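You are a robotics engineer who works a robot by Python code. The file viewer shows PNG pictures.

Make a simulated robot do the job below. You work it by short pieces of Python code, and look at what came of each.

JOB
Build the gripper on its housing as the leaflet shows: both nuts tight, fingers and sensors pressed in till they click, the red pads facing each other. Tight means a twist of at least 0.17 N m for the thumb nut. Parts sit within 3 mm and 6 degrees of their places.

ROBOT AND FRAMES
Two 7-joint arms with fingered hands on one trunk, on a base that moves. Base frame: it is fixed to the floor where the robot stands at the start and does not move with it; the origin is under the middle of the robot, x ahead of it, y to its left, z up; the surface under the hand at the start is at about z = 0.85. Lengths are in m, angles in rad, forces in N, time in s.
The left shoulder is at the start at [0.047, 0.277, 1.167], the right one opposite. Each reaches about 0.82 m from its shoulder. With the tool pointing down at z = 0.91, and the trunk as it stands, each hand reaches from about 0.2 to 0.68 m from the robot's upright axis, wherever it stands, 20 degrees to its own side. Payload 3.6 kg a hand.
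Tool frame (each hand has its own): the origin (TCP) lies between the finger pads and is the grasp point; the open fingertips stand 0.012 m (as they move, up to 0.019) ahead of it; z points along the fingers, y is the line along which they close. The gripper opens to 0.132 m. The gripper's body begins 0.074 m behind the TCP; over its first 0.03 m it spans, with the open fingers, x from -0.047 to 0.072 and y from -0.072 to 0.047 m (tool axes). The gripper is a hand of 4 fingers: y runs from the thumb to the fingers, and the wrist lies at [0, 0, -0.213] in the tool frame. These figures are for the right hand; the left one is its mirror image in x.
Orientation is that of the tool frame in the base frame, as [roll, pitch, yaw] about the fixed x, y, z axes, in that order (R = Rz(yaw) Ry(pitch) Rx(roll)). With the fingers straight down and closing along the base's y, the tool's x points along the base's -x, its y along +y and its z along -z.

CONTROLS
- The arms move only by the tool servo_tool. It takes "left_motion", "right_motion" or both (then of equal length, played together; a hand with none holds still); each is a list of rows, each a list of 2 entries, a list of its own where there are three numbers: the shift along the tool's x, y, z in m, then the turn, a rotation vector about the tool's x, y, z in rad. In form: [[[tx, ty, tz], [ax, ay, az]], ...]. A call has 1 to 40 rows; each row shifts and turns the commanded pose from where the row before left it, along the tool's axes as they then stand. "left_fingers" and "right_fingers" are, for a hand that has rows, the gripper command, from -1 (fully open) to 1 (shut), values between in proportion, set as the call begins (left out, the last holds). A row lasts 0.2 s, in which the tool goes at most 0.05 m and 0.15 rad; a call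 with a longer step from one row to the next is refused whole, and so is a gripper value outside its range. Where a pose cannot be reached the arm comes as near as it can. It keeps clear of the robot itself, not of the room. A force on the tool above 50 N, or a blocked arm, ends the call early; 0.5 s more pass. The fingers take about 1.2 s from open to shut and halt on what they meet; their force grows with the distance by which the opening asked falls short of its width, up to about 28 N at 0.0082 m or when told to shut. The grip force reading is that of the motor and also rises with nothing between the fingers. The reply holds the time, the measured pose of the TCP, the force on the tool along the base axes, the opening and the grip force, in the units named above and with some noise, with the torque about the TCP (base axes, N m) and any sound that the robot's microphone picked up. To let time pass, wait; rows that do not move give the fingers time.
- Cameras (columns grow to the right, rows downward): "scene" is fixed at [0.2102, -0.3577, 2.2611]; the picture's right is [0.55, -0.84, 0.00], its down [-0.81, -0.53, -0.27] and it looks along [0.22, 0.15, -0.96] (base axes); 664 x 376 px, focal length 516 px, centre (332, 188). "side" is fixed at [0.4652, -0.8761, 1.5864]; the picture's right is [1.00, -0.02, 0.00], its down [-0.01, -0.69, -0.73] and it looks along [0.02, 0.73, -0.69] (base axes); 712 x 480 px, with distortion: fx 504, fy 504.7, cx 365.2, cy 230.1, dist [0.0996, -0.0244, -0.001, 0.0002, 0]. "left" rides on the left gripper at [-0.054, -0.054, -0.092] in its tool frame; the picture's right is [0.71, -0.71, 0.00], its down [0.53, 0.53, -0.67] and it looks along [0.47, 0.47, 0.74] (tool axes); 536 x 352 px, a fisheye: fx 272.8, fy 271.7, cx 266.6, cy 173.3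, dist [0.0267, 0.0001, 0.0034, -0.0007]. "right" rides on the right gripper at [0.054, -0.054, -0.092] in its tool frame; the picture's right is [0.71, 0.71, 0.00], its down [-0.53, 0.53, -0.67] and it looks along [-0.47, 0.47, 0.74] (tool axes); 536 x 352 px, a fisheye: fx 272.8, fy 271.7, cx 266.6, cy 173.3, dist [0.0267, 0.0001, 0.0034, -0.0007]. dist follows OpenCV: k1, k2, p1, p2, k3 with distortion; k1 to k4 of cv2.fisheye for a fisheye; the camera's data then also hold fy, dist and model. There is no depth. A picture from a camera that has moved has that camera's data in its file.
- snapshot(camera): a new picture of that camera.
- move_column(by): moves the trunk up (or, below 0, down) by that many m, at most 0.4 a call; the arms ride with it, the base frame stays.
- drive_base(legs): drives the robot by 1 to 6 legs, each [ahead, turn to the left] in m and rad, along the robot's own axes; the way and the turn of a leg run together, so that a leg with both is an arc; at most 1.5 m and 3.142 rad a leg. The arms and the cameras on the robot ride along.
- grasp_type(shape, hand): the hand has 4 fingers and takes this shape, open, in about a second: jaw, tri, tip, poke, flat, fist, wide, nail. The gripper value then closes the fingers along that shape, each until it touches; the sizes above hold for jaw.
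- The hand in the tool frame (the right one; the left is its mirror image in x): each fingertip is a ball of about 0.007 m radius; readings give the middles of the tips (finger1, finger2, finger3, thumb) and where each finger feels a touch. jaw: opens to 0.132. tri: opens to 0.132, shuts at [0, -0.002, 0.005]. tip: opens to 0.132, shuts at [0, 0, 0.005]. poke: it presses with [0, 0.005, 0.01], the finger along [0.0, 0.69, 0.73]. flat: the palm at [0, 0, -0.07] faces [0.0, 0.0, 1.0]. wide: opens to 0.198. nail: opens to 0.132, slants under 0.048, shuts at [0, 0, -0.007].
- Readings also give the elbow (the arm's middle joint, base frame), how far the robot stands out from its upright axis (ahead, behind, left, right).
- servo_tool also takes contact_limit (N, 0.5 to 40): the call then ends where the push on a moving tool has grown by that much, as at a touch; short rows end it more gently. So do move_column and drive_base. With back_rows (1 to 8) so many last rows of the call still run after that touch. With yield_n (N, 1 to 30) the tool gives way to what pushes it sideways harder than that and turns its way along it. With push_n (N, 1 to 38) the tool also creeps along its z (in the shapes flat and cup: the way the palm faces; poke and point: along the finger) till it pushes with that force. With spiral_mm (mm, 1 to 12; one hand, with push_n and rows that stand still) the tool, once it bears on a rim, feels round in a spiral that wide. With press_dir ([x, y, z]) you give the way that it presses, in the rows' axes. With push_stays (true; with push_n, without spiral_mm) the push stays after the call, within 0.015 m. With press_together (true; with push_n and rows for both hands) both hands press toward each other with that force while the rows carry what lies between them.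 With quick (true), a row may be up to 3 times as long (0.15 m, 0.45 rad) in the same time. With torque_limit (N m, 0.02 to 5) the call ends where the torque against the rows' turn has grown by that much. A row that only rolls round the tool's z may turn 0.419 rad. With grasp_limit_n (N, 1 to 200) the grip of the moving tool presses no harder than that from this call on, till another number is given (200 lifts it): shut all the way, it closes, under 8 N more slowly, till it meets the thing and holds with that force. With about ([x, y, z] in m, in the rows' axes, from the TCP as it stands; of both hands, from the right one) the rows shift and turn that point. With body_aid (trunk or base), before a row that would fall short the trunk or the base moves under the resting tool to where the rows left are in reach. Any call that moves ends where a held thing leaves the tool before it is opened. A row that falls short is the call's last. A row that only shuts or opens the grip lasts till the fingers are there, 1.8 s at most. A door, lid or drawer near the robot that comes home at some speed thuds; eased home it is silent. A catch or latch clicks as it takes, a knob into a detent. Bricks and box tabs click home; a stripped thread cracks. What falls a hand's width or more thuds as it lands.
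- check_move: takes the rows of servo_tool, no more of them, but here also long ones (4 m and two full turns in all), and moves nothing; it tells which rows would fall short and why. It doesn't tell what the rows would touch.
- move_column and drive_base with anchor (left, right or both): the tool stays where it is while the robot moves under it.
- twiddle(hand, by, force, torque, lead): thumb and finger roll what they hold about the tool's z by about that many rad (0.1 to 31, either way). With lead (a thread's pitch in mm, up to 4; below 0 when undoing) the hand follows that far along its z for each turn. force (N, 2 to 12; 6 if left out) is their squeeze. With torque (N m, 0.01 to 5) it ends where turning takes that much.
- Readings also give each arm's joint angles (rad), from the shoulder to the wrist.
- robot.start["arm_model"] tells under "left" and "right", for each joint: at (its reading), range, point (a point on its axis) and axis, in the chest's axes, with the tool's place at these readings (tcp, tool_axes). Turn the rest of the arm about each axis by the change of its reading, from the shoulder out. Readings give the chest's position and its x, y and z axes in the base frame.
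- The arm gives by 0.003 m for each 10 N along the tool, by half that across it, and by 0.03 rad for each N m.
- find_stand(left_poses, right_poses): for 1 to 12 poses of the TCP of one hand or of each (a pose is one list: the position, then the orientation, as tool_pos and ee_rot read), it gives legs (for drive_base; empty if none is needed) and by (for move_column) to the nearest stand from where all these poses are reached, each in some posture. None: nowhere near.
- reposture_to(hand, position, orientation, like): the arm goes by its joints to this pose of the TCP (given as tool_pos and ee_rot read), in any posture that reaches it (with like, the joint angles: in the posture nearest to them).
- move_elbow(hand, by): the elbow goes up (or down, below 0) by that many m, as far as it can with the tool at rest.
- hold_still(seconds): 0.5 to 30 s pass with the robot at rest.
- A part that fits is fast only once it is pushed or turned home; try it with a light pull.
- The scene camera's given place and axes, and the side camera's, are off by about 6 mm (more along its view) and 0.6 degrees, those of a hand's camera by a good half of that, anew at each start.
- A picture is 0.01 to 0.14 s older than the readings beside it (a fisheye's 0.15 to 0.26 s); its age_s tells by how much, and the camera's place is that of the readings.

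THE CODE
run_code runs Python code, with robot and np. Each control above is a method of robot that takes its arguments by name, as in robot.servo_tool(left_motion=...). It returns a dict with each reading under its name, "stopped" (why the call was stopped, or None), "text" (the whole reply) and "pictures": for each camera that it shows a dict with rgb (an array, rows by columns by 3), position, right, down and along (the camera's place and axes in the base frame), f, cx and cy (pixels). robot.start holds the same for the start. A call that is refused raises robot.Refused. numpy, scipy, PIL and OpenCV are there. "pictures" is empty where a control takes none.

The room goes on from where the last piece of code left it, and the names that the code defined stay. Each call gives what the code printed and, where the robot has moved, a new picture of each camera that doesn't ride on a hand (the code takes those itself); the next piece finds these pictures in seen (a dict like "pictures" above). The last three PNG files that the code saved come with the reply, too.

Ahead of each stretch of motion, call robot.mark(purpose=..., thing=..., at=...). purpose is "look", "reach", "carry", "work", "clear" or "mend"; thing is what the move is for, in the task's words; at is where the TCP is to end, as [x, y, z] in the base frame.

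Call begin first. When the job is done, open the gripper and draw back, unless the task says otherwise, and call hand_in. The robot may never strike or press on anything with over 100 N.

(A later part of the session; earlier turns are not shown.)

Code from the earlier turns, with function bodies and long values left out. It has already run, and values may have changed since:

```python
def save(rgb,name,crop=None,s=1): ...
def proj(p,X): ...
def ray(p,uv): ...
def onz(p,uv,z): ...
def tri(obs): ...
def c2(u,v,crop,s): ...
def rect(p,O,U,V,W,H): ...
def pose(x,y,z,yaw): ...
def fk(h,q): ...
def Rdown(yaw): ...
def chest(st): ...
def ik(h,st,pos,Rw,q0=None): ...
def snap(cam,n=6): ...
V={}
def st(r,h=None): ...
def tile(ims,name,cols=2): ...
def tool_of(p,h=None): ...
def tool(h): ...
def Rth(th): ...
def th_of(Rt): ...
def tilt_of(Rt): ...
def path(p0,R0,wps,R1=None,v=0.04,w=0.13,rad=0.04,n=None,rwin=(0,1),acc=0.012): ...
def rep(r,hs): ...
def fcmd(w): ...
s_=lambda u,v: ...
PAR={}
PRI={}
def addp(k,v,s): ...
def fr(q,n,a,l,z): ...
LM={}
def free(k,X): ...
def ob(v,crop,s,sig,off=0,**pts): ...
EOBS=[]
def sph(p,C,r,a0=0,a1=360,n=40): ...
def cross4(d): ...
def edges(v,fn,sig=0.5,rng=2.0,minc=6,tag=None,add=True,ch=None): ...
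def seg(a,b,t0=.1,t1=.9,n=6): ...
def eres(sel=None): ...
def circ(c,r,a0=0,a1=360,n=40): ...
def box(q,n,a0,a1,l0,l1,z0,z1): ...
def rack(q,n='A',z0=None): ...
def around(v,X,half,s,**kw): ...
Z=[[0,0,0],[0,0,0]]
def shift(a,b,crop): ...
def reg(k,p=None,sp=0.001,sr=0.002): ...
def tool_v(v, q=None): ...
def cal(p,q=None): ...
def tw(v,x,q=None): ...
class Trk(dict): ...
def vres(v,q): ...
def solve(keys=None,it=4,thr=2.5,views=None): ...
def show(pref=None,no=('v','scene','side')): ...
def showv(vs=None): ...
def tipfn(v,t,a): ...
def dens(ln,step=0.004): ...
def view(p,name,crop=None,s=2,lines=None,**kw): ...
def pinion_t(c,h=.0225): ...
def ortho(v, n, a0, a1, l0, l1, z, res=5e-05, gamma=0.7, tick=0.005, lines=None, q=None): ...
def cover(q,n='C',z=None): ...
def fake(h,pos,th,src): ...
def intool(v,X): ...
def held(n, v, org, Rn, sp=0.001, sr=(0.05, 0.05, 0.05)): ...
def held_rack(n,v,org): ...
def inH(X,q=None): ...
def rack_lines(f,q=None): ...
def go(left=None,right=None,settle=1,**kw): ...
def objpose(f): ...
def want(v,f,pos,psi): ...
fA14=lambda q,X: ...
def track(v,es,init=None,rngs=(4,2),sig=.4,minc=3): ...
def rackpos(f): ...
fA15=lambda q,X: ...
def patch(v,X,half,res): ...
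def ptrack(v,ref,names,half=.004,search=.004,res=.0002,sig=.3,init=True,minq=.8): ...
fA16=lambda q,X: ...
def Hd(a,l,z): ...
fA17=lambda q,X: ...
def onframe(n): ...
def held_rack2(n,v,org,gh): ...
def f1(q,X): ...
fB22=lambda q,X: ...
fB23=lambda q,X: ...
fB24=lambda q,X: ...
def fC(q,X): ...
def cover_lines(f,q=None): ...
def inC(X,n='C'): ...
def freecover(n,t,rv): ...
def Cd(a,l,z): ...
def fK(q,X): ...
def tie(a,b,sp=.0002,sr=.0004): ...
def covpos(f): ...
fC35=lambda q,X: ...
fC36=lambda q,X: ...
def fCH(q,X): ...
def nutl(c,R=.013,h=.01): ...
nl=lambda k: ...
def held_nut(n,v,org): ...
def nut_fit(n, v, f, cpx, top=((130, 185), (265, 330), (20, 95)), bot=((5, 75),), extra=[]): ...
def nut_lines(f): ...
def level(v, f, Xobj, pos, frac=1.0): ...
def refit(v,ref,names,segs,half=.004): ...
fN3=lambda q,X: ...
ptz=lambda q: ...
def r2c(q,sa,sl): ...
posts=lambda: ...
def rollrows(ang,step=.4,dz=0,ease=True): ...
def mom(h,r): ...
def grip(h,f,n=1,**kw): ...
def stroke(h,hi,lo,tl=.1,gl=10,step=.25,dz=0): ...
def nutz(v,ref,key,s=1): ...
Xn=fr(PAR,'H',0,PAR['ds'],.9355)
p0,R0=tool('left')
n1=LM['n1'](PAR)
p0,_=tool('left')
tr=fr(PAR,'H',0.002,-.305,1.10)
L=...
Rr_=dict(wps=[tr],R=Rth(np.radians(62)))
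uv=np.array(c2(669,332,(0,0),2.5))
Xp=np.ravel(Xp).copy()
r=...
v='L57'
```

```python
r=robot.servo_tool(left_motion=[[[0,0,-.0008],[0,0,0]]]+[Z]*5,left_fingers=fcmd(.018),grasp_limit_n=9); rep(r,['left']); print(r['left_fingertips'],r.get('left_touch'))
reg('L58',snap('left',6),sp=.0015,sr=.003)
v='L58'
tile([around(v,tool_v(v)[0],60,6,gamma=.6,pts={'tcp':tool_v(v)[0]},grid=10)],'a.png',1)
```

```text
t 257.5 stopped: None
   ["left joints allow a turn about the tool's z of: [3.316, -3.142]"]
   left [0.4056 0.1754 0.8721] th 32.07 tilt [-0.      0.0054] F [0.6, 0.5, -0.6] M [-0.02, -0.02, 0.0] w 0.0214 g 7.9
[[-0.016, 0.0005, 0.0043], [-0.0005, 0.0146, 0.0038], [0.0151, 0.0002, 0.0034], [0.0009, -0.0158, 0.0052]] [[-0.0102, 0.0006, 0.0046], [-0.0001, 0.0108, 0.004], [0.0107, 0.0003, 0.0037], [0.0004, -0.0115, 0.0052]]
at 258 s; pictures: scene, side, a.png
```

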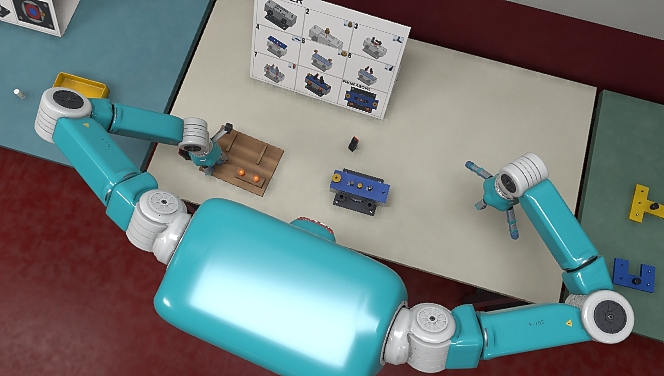

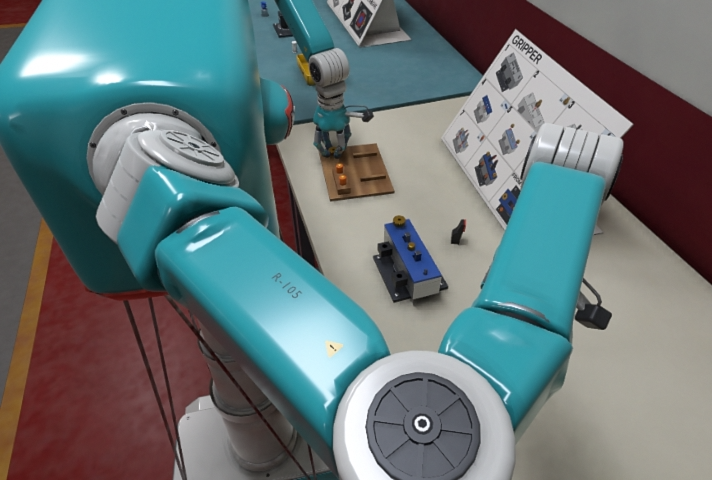

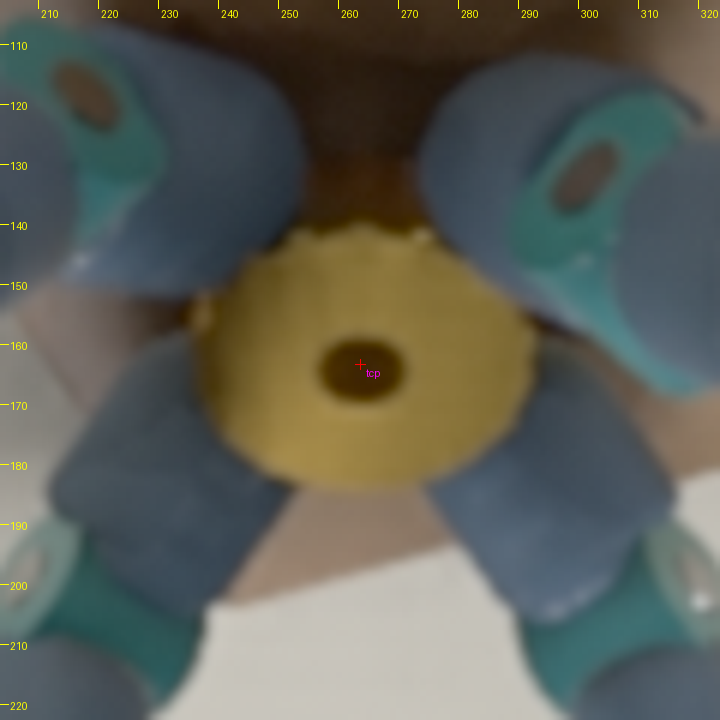

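```python
p0,_=tool('left'); Xs=fr(PAR,'H',0,-PAR['ds'],.950)
L=dict(wps=[[p0[0],p0[1],.925],[.49,-.05,.975],[Xs[0],Xs[1],.985],Xs],R=Rth(np.radians(62)),v=.04,rad=.03,rwin=(.1,.85))
print(go(left=L,check=True))
robot.mark(purpose='carry',thing='second thumb nut',at=[float(x) for x in Xs])
r=go(left=L,settle=3)
reg('L59',snap('left',8),sp=.0015,sr=.003); reg('R59',snap('right',8),sp=.0015,sr=.003)
v='L59'
view(cal(V[v]),'a.png',None,2.5,gamma=.7,lines=cover_lines(fCH)+posts(),grid=20)
tile([around('R59',Xs,40,10,gamma=.7,lines=cover_lines(fCH)+posts(),grid=10)],'b.png',1); print(r['left_fingertips'],r.get('left_touch'))
```

```text
every row is in reach
left fingertips at the last pose, as now bent (base frame): [[0.589, -0.267, 0.945], [0.568, -0.274, 0.945], [0.574, -0.295, 0.945], [0.595, -0.289, 0.944]]
t 261.9 stopped: None
   ["left joints allow a turn about the tool's z of: [3.84, -2.269]"]
   left [ 0.5807 -0.28    0.9493] th 62.03 tilt [ 0.0002 -0.0016] F [-0.2, -0.4, -0.5] M [0.0, 0.0, -0.01] w 0.0209 g 8.4
[[-0.016, 0.0005, 0.0043], [-0.0005, 0.0146, 0.0038], [0.0151, 0.0002, 0.0034], [0.0009, -0.0158, 0.0052]] [[-0.0125, -0.0003, 0.0043], [-0.0001, 0.0108, 0.0034], [0.0117, -0.0005, 0.0035], [0.0009, -0.0116, 0.0046]]
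at 262 s; pictures: scene, side, a.png, b.png
```

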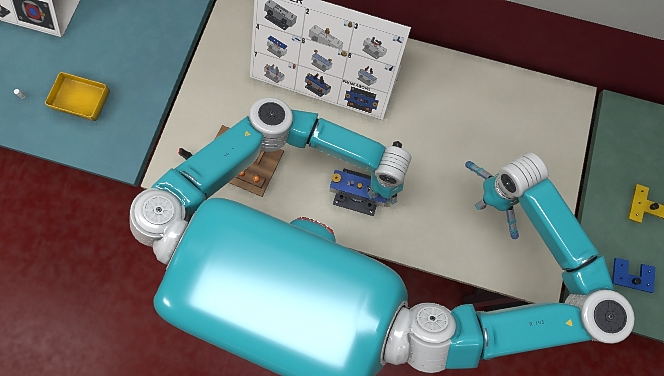

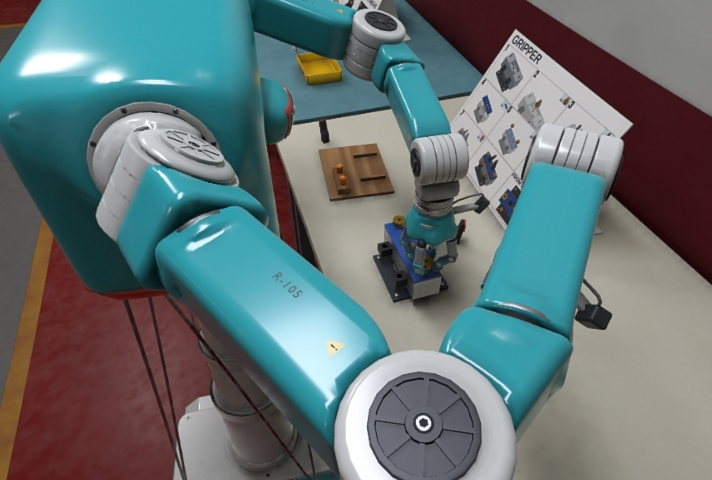

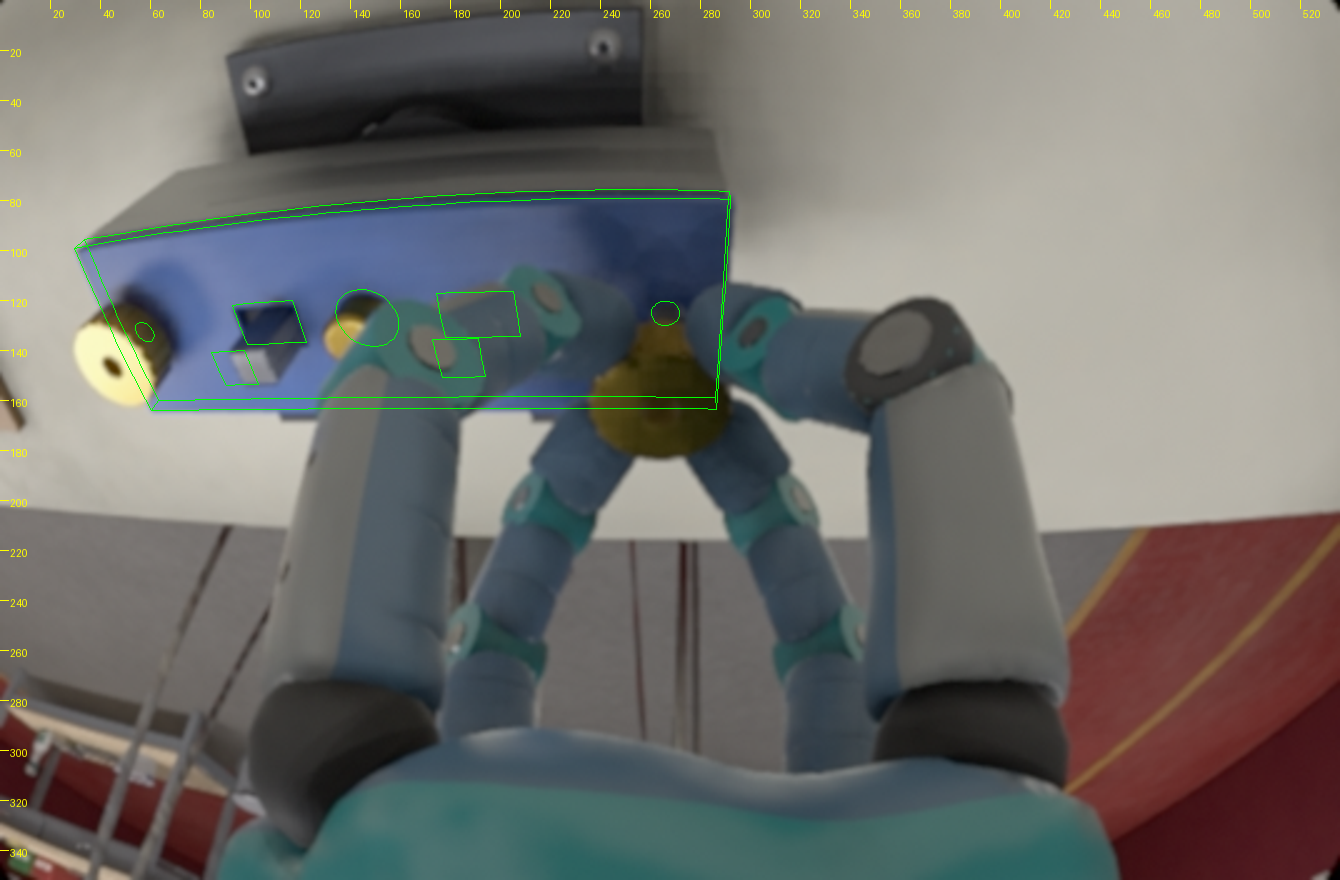

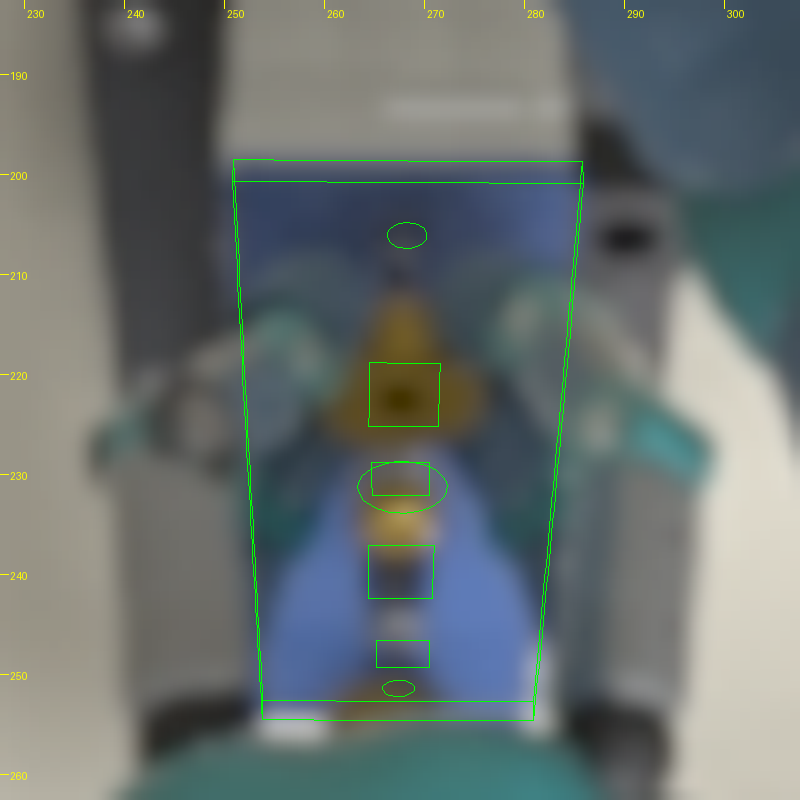

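```python
v='L59'
tile([view(cal(V[v]),None,(20,0,170,175),4.5,gamma=.7,grid=10),view(cal(V[v]),None,(180,0,330,190),4.5,gamma=.6,grid=10)],'a.png',2)
```

```text
at 262 s; pictures: a.png
```

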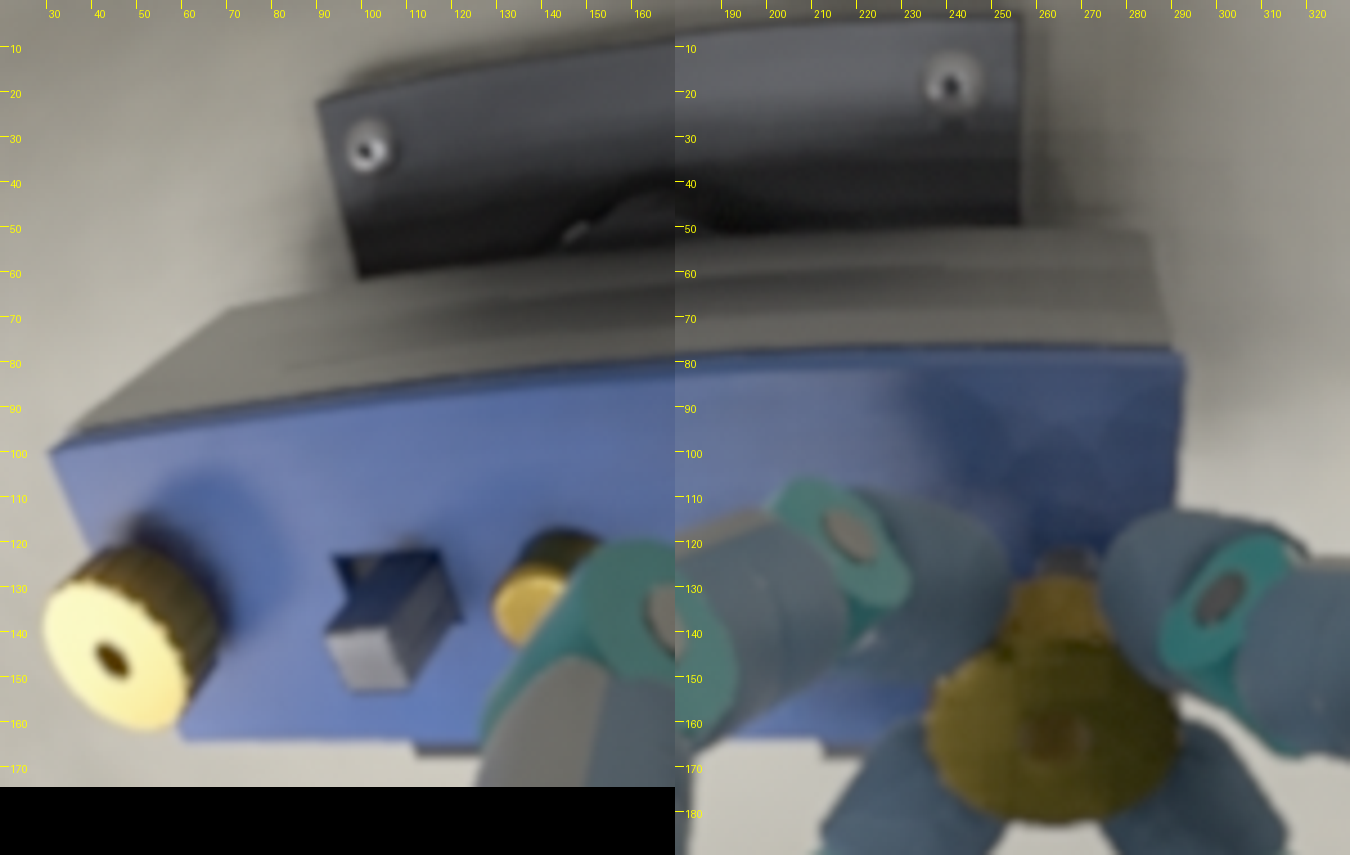

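```python
v='L59'
addp('s2a',-.0004,.0007); addp('s2l',.022,.003); addp('s2psi',0,.02)
def s2c(q,sa,sl,n='s2'):
    c,s=np.cos(q[n+'psi']),np.sin(q[n+'psi']); a,l=sa*q['ps']/2,sl*q['ps']/2
    return fr(q,'H',q[n+'a']+c*a-s*l,q[n+'l']+s*a+c*l,ptz(q))
for i,(sa,sl) in enumerate([(-1,1),(1,1),(1,-1),(-1,-1)]): LM[f's2p{i+1}']=lambda q,sa=sa,sl=sl:s2c(q,sa,sl)
ob(v,(20,0),4.5,.5,b2=(316,102),Xk2=(48,453),Xk1=(181,742),nutL=(113,660),s2p2=(326,630),s2p3=(387,628),s2p4=(408,689),s2p1=(351,690))
ob(v,(180,0),4.5,.6,off=675,b3=(1021,13),Xk3=(1186,366))
ks=[k for k in PAR if k.startswith((f'v{v}_','s2'))]
solve(keys=ks,views=[v])
SEGR=[('Xk2','Xk3',.05,.95),('Xk3','Xk4',.05,.35),('Xk1','Xk4',.03,.25),('Xk1','Xk2',.65,.95),('b3','b4',.03,.2),('b2','b1',.03,.2)]
for rg in (2.5,1.5):
    EOBS[:]=[e for e in EOBS if e[0]!=v]
    for a,b,t0,t1 in SEGR[1:]: edges(v,seg(a,b,t0,t1,6),sig=.5,rng=rg,tag=(a,b),minc=3)
    solve(keys=ks,views=[v])
showv([v]); show('s2')
fM=held_nut('HM',v,[0,0,-.0005])
PRI['HM_t2']=(-.0003,.0005)
nut_fit('HM',v,fM,c2(1054-675,738,(180,0),4.5),top=((150,210),(345,375),(70,110)),bot=())
print(inH(fM(PAR,[0,0,0])),inH(fM(PAR,[0,0,-.014])),inH(tool_v(v)[0]))
tile([around(v,Xs-[0,0,.012],60,6,lines=nut_lines(fM)+cover_lines(fCH),gamma=.6)],'a.png',1)
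```

```text
rms 1.15
  outlier L59 nutL [0.2 1.6]
  outlier L59 Xk3 [-0.3 -1.6]
rms 1.11
  outlier L59 nutL [0.2 1.6]
  outlier L59 Xk3 [-0.4 -1.6]
rms 1.10
L59 [-0.1  0.6  0.4 -6.6 -1.9 -0.8]
s2a 0.3±0.2; s2l 21.8±0.3; s2psi -5.2±15.7
  outlier L59 nutL [0.2 1.6]
  outlier L59 Xk3 [-0.4 -1.6]
rms 1.08
  outlier L59 nutL [0.2 1.6]
  outlier L59 Xk3 [-0.4 -1.6]
rms 1.12
  outlier L59 nutL [0.2 1.6]
  outlier L59 Xk3 [-0.4 -1.6]
rms 0.97
nR 12.3±0.1; nh 9.9±0.8; nRt 12.1±0.1; nRb 12.2±0.4; HM_t0 -0.3±0.2; HM_r0 27.3±16.3; HM_t1 0.1±0.3; HM_r1 7.8±18.5; HM_t2 -0.4±0.4; HM_r2 -0.0±0.1
[-0.     -0.0642  0.9501] [ 0.0002 -0.0646  0.9361] [-0.0001 -0.0644  0.9497]
at 262 s; pictures: a.png
```

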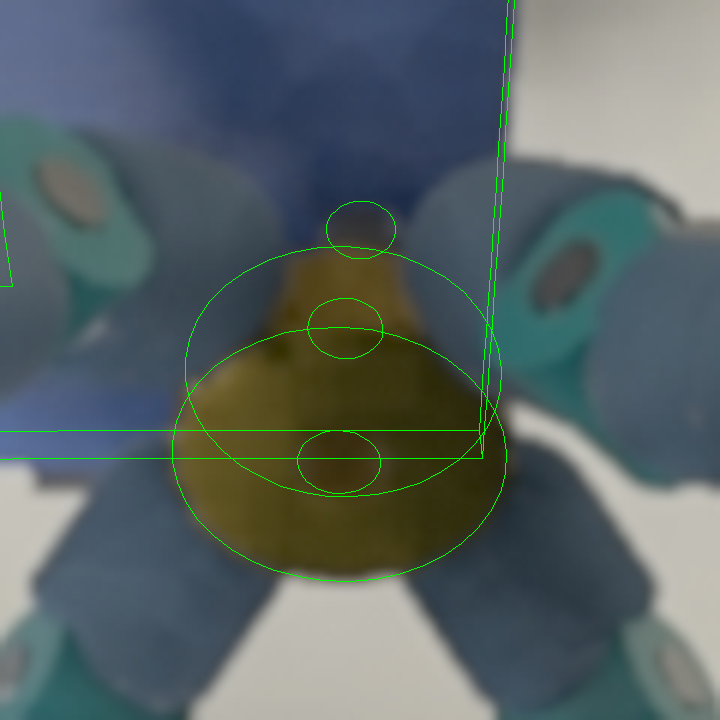

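```python
p0,R0=tool_v('L59'); d=Hd(0,-.0017,0)
robot.mark(purpose='carry',thing='second thumb nut',at=[float(x) for x in p0+d+[0,0,-.013]])
r=go(left=dict(wps=[d+[0,0,-.003],d+[0,0,-.0145]],rel=True,view='L59',v=.0016,rad=.001),settle=3,contact_limit=2.5)
h=robot.hold_still(seconds=.5); print(h['left_mean force'],h.get('left_touch'))
reg('L60',snap('left',8),sp=.0015,sr=.003); reg('R60',snap('right',8),sp=.0015,sr=.003)
v='L60'
refit(v,'L59',['b2','Xk2','Xk1','nutL','s2p2','s2p3','s2p4','Xk3'],SEGR[1:])
fM2=held_nut('HM2',v,[0,0,-.0005]); nut_fit('HM2',v,fM2,c2(1054-675,738,(180,0),4.5),top=((150,210),(345,375),(70,110)),bot=())
print(inH(fM2(PAR,[0,0,0])),inH(fM2(PAR,[0,0,-.014])),inH(tool_v(v)[0]))
tile([around(v,Xs-[0,0,.012],60,6,lines=nut_lines(fM2)+cover_lines(fCH),gamma=.6),around('R60',Xs,36,10,gamma=.7,grid=10)],'a.png',2)
```

```text
t 264.3 stopped: stopped in row 9 (left hand): the force on the tool changed by as much as was asked; the commanded pose now lies on the row's line, as far along as the tool got
   ["left joints allow a turn about the tool's z of: [3.84, -2.269]", "stopped in row 9 (left hand): the force on the tool changed by as much as was asked; the commanded pose now lies on the row's line, as far along as the tool got"]
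   left [ 0.5828 -0.2819  0.9408] th 62.00 tilt [ 0.0002 -0.0026] F [0.3, -0.8, 0.8] M [-0.03, 0.0, 0.0] w 0.0209 g 9.5
[-0.08, 0.04, 1.19] [[-0.0121, 0.0001, 0.0038], [-0.0001, 0.0108, 0.0043], [0.0109, -0.0001, 0.0037], [0.0003, -0.0112, 0.0047]]
rms 0.70
rms 0.75
['b2 1.00 (-0.2,0.3)', 'Xk2 1.00 (-0.0,0.0)', 'Xk1 1.00 (-0.3,0.2)', 'nutL 1.00 (0.1,0.0)', 's2p2 0.98 (0.5,-0.3)', 's2p3 0.99 (0.2,0.0)', 's2p4 1.00 (-0.1,0.0)', 'Xk3 0.99 (-0.0,-0.0)']
L60 [ 0.3 -1.2  1.3 -3.2 -2.4 -0.2]
rms 0.99
rms 0.69
L60 [ 0.3 -1.1  1.6 -5.5 -2.6 -0. ]
rms 0.68
rms 0.69
rms 0.69
nR 12.3±0.1; nh 9.9±0.8; nRt 12.1±0.1; nRb 12.2±0.4; HM2_t0 -0.4±0.3; HM2_r0 29.2±16.8; HM2_t1 0.1±0.4; HM2_r1 19.9±17.4; HM2_t2 -0.8±0.6; HM2_r2 -0.0±0.1
[ 0.0003 -0.0664  0.9426] [ 0.0004 -0.067   0.9286] [ 0.     -0.0668  0.9418]
at 265 s; pictures: scene, side, a.png
```

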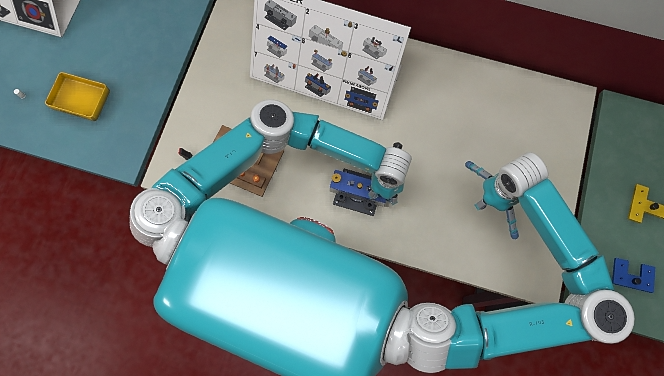

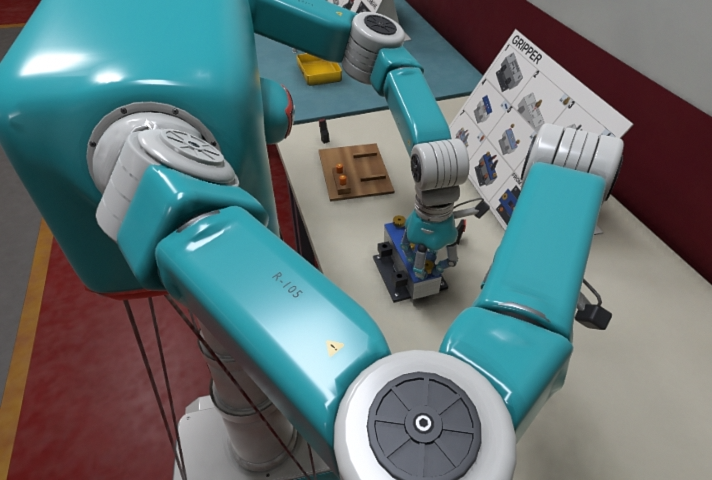

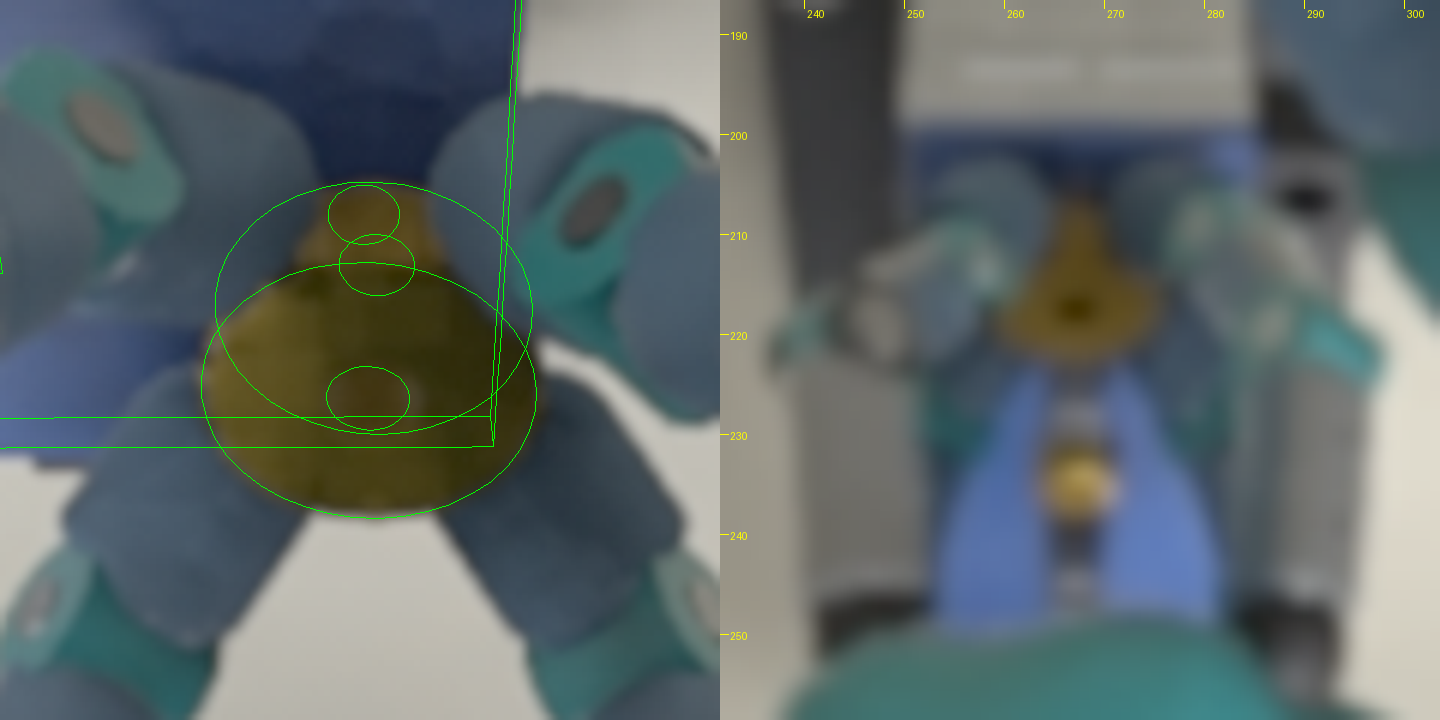

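```python
p0,R0=tool('left'); d=R0.T@Hd(-.0003,.0009,0)
r=robot.servo_tool(left_motion=[[(d/4).tolist(),[0,0,0]]]*4+[Z]*8,push_n=2.5); rep(r,['left']); print(r.get('left_mean force'),r.get('left_touch'))
reg('L61',snap('left',8),sp=.0015,sr=.003); reg('R61',snap('right',8),sp=.0015,sr=.003)
def chkM(v,ref):
    refit(v,ref,['b2','Xk2','Xk1','nutL','s2p2','s2p3','s2p4','Xk3'],SEGR[1:])
    f=held_nut('HM'+v,v,[0,0,-.0005]); nut_fit('HM'+v,v,f,c2(1054-675,738,(180,0),4.5),top=((150,210),(345,375),(70,110)),bot=())
    print(inH(f(PAR,[0,0,0])),inH(f(PAR,[0,0,-.015])),inH(tool_v(v)[0]))
    tile([around(v,Xs-[0,0,.012],60,6,lines=nut_lines(f)+cover_lines(fCH),gamma=.6),around('R'+v[1:],Xs,36,10,gamma=.7,grid=10)],'a.png',2)
chkM('L61','L60')
```

```text
t 267.3 stopped: None
   ["left joints allow a turn about the tool's z of: [3.84, -2.269]"]
   left [ 0.5824 -0.2827  0.9371] th 62.01 tilt [-0.0007 -0.0035] F [0.2, 1.7, 2.4] M [0.04, 0.01, -0.02] w 0.0211 g 9.2
[0.07, 1.68, 2.24] [[-0.0117, 0.0005, 0.004], [0.0007, 0.011, 0.0037], [0.0103, 0.0006, 0.0036], [-0.0003, -0.0111, 0.0042]]
rms 0.93
rms 0.82
['b2 1.00 (-0.0,0.0)', 'Xk2 1.00 (0.1,0.1)', 'Xk1 0.99 (-0.3,0.3)', 'nutL 1.00 (0.0,-0.1)', 's2p2 0.97 (-0.2,-0.0)', 's2p3 0.99 (-0.3,-0.2)', 's2p4 0.98 (0.4,-0.0)', 'Xk3 0.99 (0.1,0.0)']
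L61 [-1.2  2.1 -0.6 -3.7 -1.  -1.8]
rms 1.27
rms 0.91
L61 [-1.2  2.1 -0.4 -5.5 -1.8 -1.6]
rms 0.89
rms 1.13
  outlier L61 HML61top [-1.4  0.7]
rms 0.94
nR 12.3±0.1; nh 9.9±0.8; nRt 12.1±0.1; nRb 12.2±0.4; HML61_t0 -0.5±0.3; HML61_r0 16.9±17.4; HML61_t1 0.3±0.4; HML61_r1 -11.9±17.7; HML61_t2 -0.9±0.6; HML61_r2 -0.0±0.1
[ 0.0002 -0.0652  0.9376] [ 0.0005 -0.0653  0.9226] [ 0.0001 -0.0657  0.9367]
at 267 s; pictures: scene, side, a.png
```

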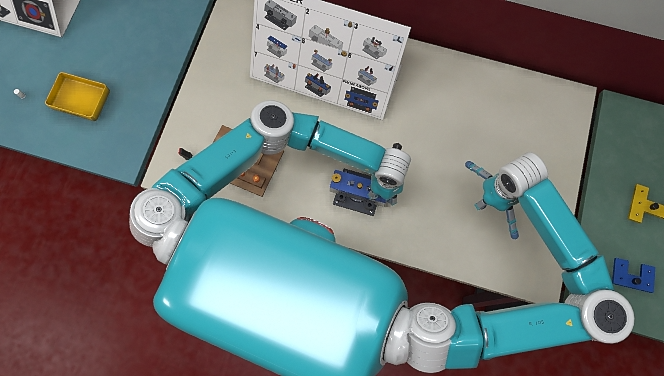

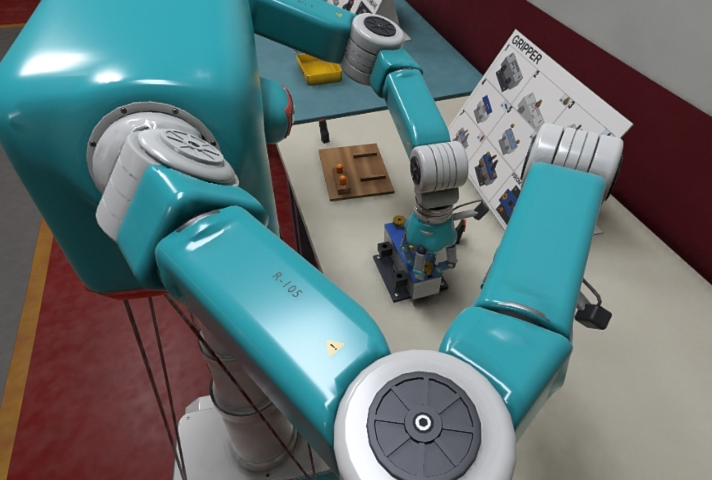

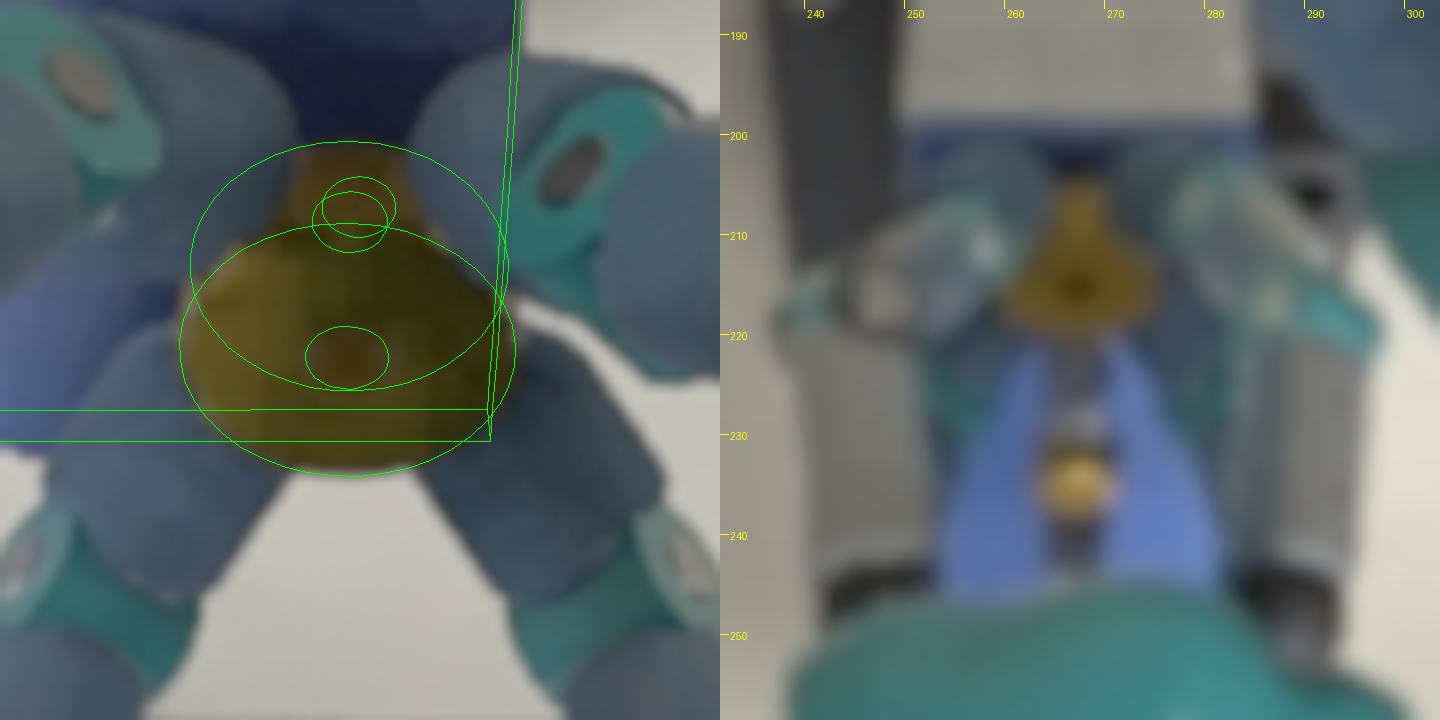

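```python
p0,R0=tool('left')
robot.mark(purpose='work',thing='second thumb nut',at=[float(p0[0]),float(p0[1]),.934])
rows=rollrows(3.6,.3); print(robot.check_move(left_motion=rows+rollrows(-5.8))['text'])
r=robot.servo_tool(left_motion=rows,torque_limit=.1); rep(r,['left']); print(r['left_fingertips'],r.get('left_touch'),r['left_elbow'],r['left_joint angles'])
```

```text
every row is in reach
left fingertips at the last pose, as now bent (base frame): [[0.565, -0.285, 0.931], [0.583, -0.297, 0.931], [0.596, -0.28, 0.931], [0.579, -0.268, 0.931]]
t 270.3 stopped: None
   ["left joints allow a turn about the tool's z of: [0.175, -5.76]"]
   left [ 0.5821 -0.2803  0.9364] th -144.55 tilt [0.0028 0.001 ] F [1.6, 2.4, 0.1] M [0.03, -0.02, 0.04] w 0.0211 g 8.8
[[-0.0145, 0.0003, 0.0037], [0.0002, 0.0153, 0.005], [0.0151, 0.0002, 0.0034], [-0.0002, -0.0152, 0.0035]] [[-0.0111, 0.0007, 0.0036], [-0.0004, 0.0107, 0.0051], [0.011, -0.0002, 0.0039], [-0.0002, -0.011, 0.0046]] [0.4995, -0.0181, 1.2411] [1.492, 0.009, -1.587, 1.269, -1.651, 1.255, -2.709]
at 270 s; pictures: scene, side
```

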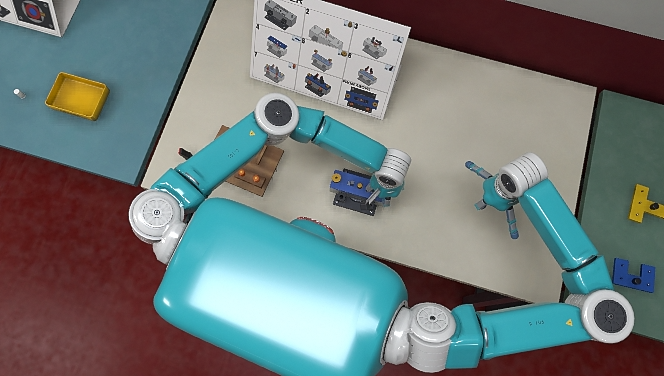

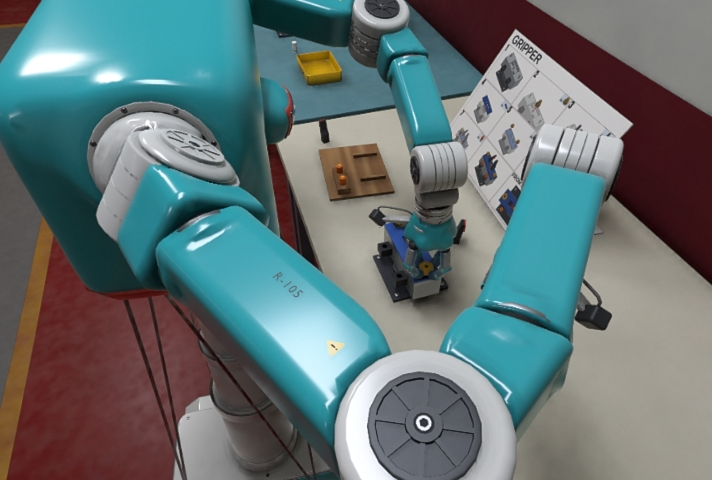

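```python
def stroke2(h,ang,dz,F=(0,0,0),tl=.1,gl=9,step=.3):
    robot.servo_tool(**{h+'_motion':[Z],h+'_fingers':fcmd(.031)})
    p0,R0=tool(h); d=R0.T@np.array([F[0]*.00015,F[1]*.00015,-dz])
    r=robot.servo_tool(**{h+'_motion':[[d.tolist(),[0,0,-.1]]]+rollrows(-(ang-.1))})
    if r['stopped']: rep(r,[h]); return r
    g=robot.servo_tool(**{h+'_motion':[Z],h+'_fingers':fcmd(.018)},grasp_limit_n=gl); print('grip',g[h+'_width'],g[h+'_gripper_force'],g.get(h+'_touch'))
    r=robot.servo_tool(**{h+'_motion':rollrows(ang,step)},torque_limit=tl); rep(r,[h]); print(r.get(h+'_touch')); return r
for i in range(2):
    r=stroke2('left',5.5,.0006,r['left_wrist_force'])
    if r['stopped']: break
```

```text
grip 0.0205 8.4 [[-0.0109, 0.0005, 0.0051], [-0.0003, 0.011, 0.0037], [0.0105, -0.0003, 0.0058], [0.0004, -0.0112, 0.0046]]
t 280.8 stopped: None
   ["left joints allow a turn about the tool's z of: [0.175, -5.76]"]
   left [ 0.5827 -0.2808  0.9346] th -144.44 tilt [0.0042 0.0026] F [0.2, -0.6, 0.6] M [0.0, -0.04, 0.04] w 0.0205 g 8.5
[[-0.0111, 0.0005, 0.0048], [0.0005, 0.0107, 0.0051], [0.0114, 0.0005, 0.0055], [-0.0001, -0.0102, 0.0045]]
grip 0.0224 8.7 [[-0.0106, 0.0, 0.0042], [0.0008, 0.0115, 0.0025], [0.0109, -0.0002, 0.0044], [0.0001, -0.0117, 0.0055]]
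t 291.7 stopped: None
   ["left joints allow a turn about the tool's z of: [0.175, -5.76]"]
   left [ 0.5817 -0.282   0.9325] th -144.44 tilt [0.0032 0.0057] F [2.0, 2.0, 0.8] M [0.04, -0.02, 0.01] w 0.0225 g 9.9
[[-0.0109, 0.0004, 0.0041], [0.0009, 0.0106, 0.0027], [0.0101, 0.0, 0.0035], [-0.0005, -0.0116, 0.0048]]
at 292 s; pictures: scene, side
```

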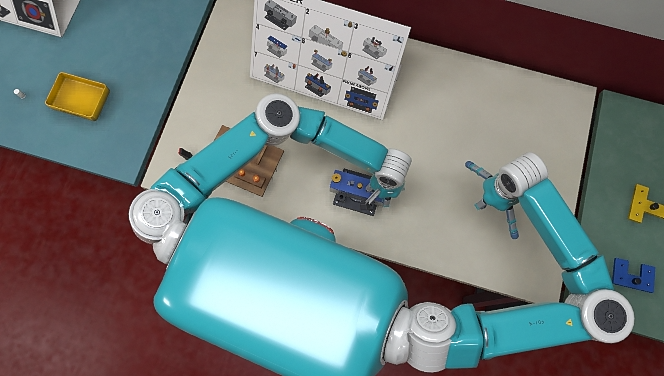

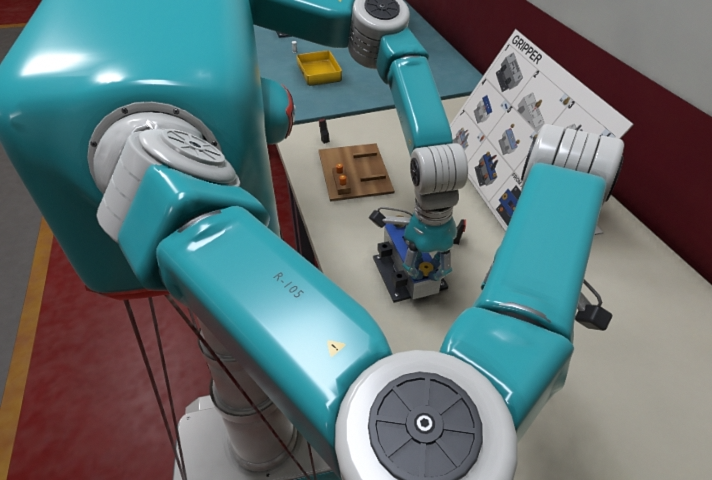

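```python
h=robot.hold_still(seconds=.5); print(h['left_mean force'],h['left_tool_pos'])
reg('L62',snap('left',8),sp=.0015,sr=.003); reg('R62',snap('right',8),sp=.0015,sr=.003)
v='L62'
tile([around(v,tool_v(v)[0],60,6,gamma=.6,pts={'tcp':tool_v(v)[0]},grid=10),view(V['R62'],None,(232,186,304,258),10,gamma=.7,grid=10),view(cal(V[v]),None,(176,0,536,300),2,gamma=.7,lines=cover_lines(fCH)),view(V['R61'],None,(232,186,304,258),10,gamma=.7,grid=10)],'a.png',2)
```

```text
[1.15, 2.59, -0.15] [0.5813, -0.282, 0.9336]
at 292 s; pictures: scene, side, a.png
```

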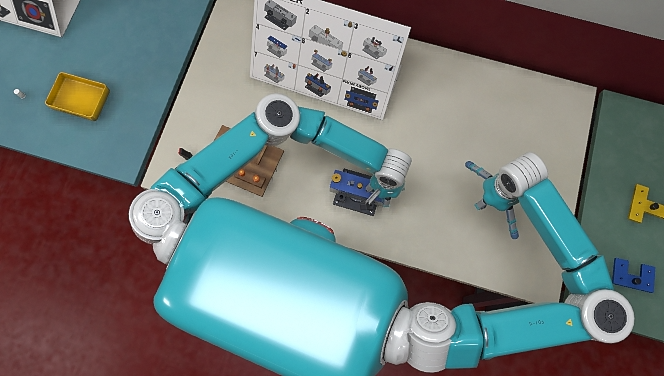

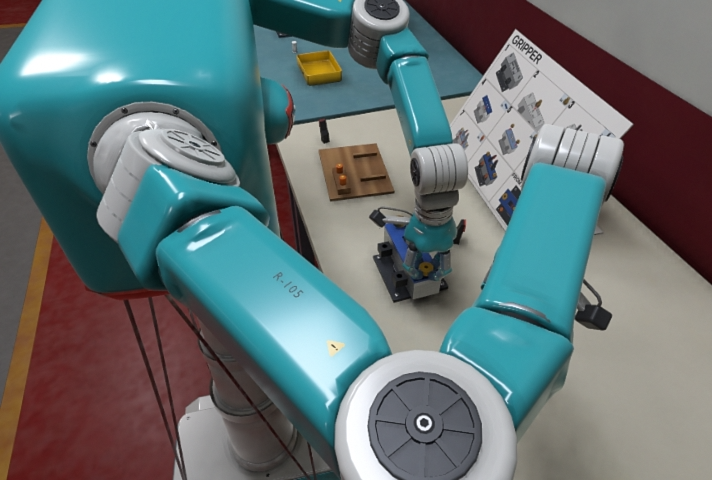

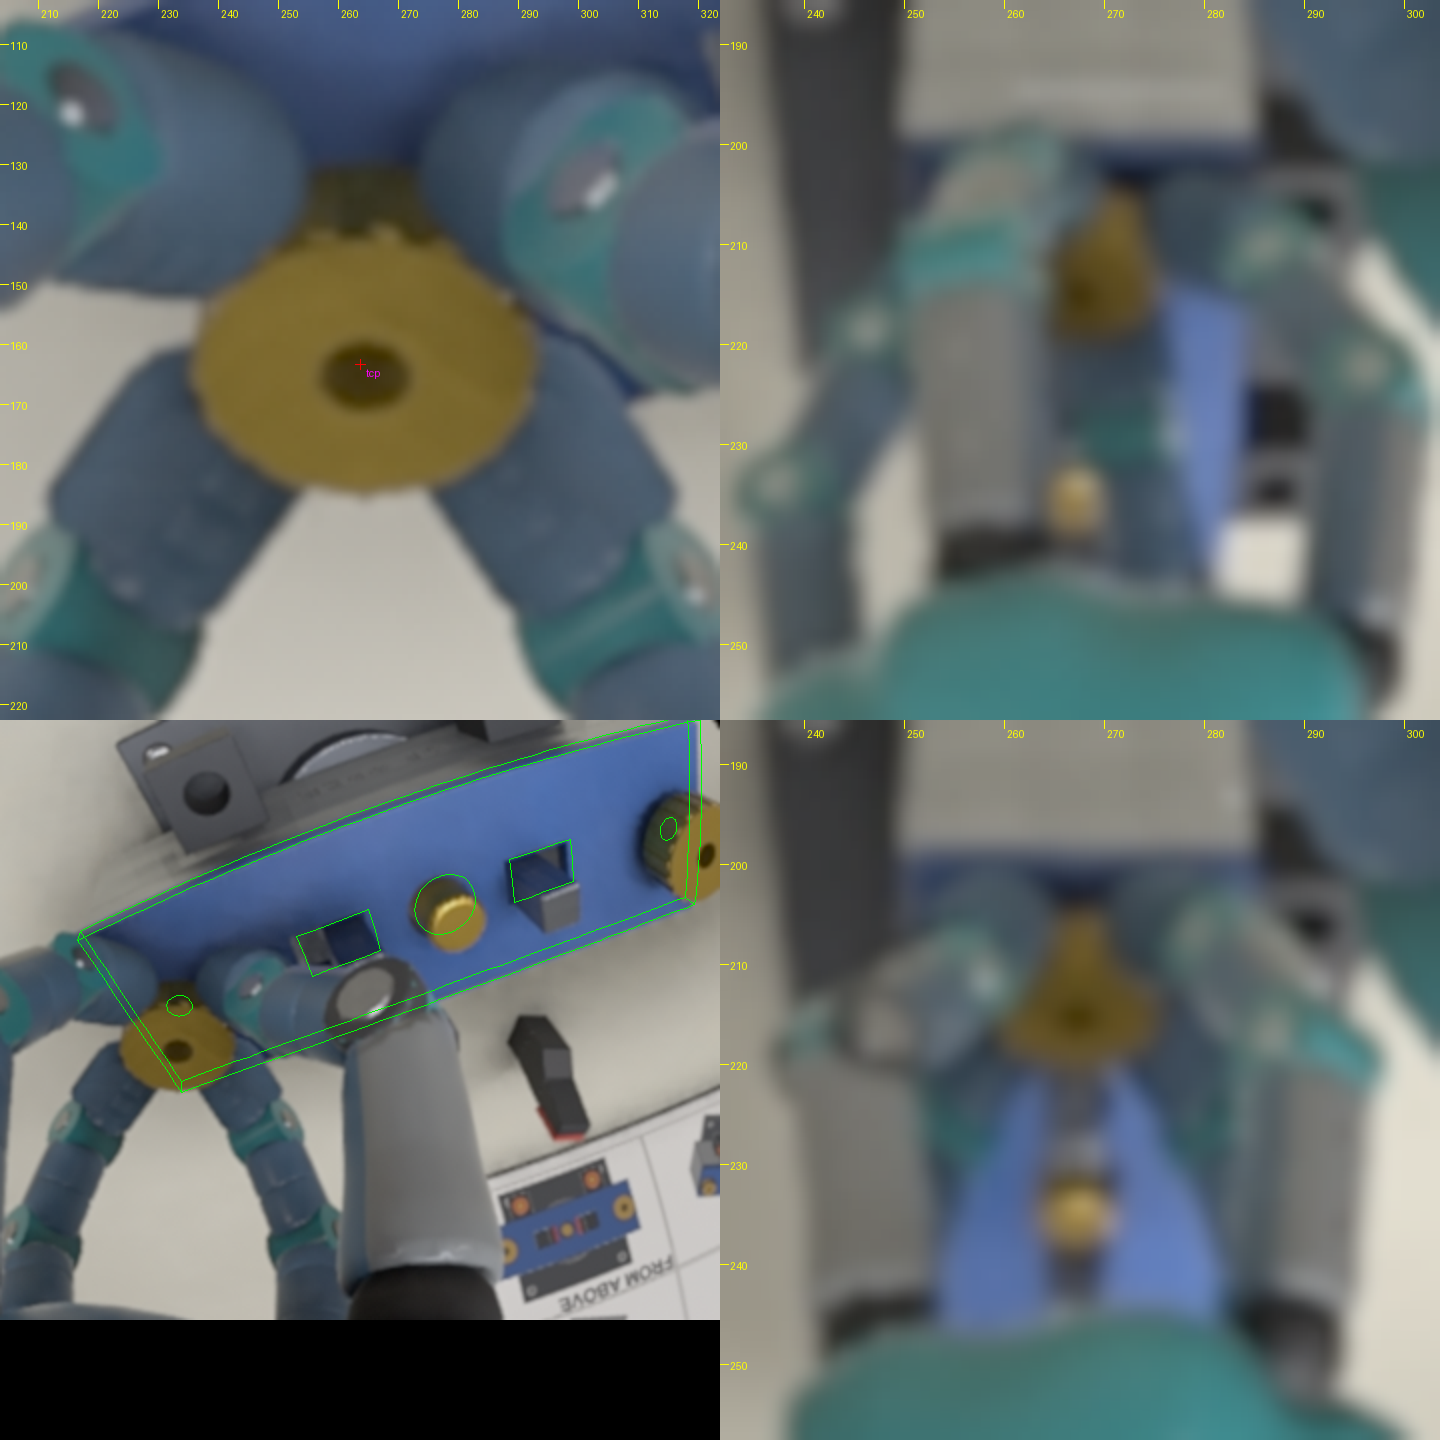

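```python
F=h['left_mean force']
for i in range(3):
    r=stroke2('left',5.5,-.0003 if i==0 else 0,F); F=r['left_wrist_force']
    if r['stopped']: break
```

```text
grip 0.0206 8.8 [[-0.0105, -0.0003, 0.0041], [0.0002, 0.0106, 0.0037], [0.0116, -0.0002, 0.0042], [-0.0006, -0.0103, 0.0048]]
t 303.3 stopped: None
   ["left joints allow a turn about the tool's z of: [0.175, -5.76]"]
   left [ 0.5815 -0.2801  0.9349] th -144.61 tilt [0.0007 0.0013] F [-1.3, 1.2, 1.3] M [0.05, 0.03, 0.03] w 0.0206 g 9.2
[[-0.0113, 0.0, 0.0041], [0.0, 0.0107, 0.0043], [0.0112, 0.0, 0.004], [-0.0003, -0.0106, 0.0046]]
grip 0.0197 7.9 [[-0.011, 0.0013, 0.0056], [0.0001, 0.011, 0.0053], [0.0111, -0.0004, 0.0052], [0.0, -0.0111, 0.0045]]
t 313.6 stopped: None
   ["left joints allow a turn about the tool's z of: [0.175, -5.76]"]
   left [ 0.5819 -0.2794  0.9341] th -144.65 tilt [ 0.0001 -0.001 ] F [1.4, 1.5, 0.2] M [0.01, 0.03, 0.01] w 0.0211 g 9.1
[[-0.0109, -0.0001, 0.0048], [0.0, 0.011, 0.0039], [0.0112, 0.0008, 0.0051], [0.0001, -0.0108, 0.0033]]
grip 0.0189 3.6 [[-0.0115, -0.0001, 0.0053], [0.0002, 0.01, 0.0054], [0.012, -0.0002, 0.0047], [0.0, -0.0105, 0.0051]]
t 321.3 stopped: stopped in row 6 (left hand): the torque grew by the amount asked; the commanded pose is now the measured one
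   ["left joints allow a turn about the tool's z of: [4.712, -1.396]", 'stopped in row 6 (left hand): the torque grew by the amount asked; the commanded pose is now the measured one']
   left [ 0.5822 -0.2803  0.9349] th 114.66 tilt [-0.0031  0.0005] F [1.9, -1.1, 0.5] M [0.01, -0.02, -0.04] w 0.0194 g 3.7
[[-0.0102, -0.0011, 0.005], [-0.0012, 0.0114, 0.0058], [0.0122, 0.0013, 0.0048], [0.0013, -0.0103, 0.0047]]
at 321 s; pictures: scene, side
```

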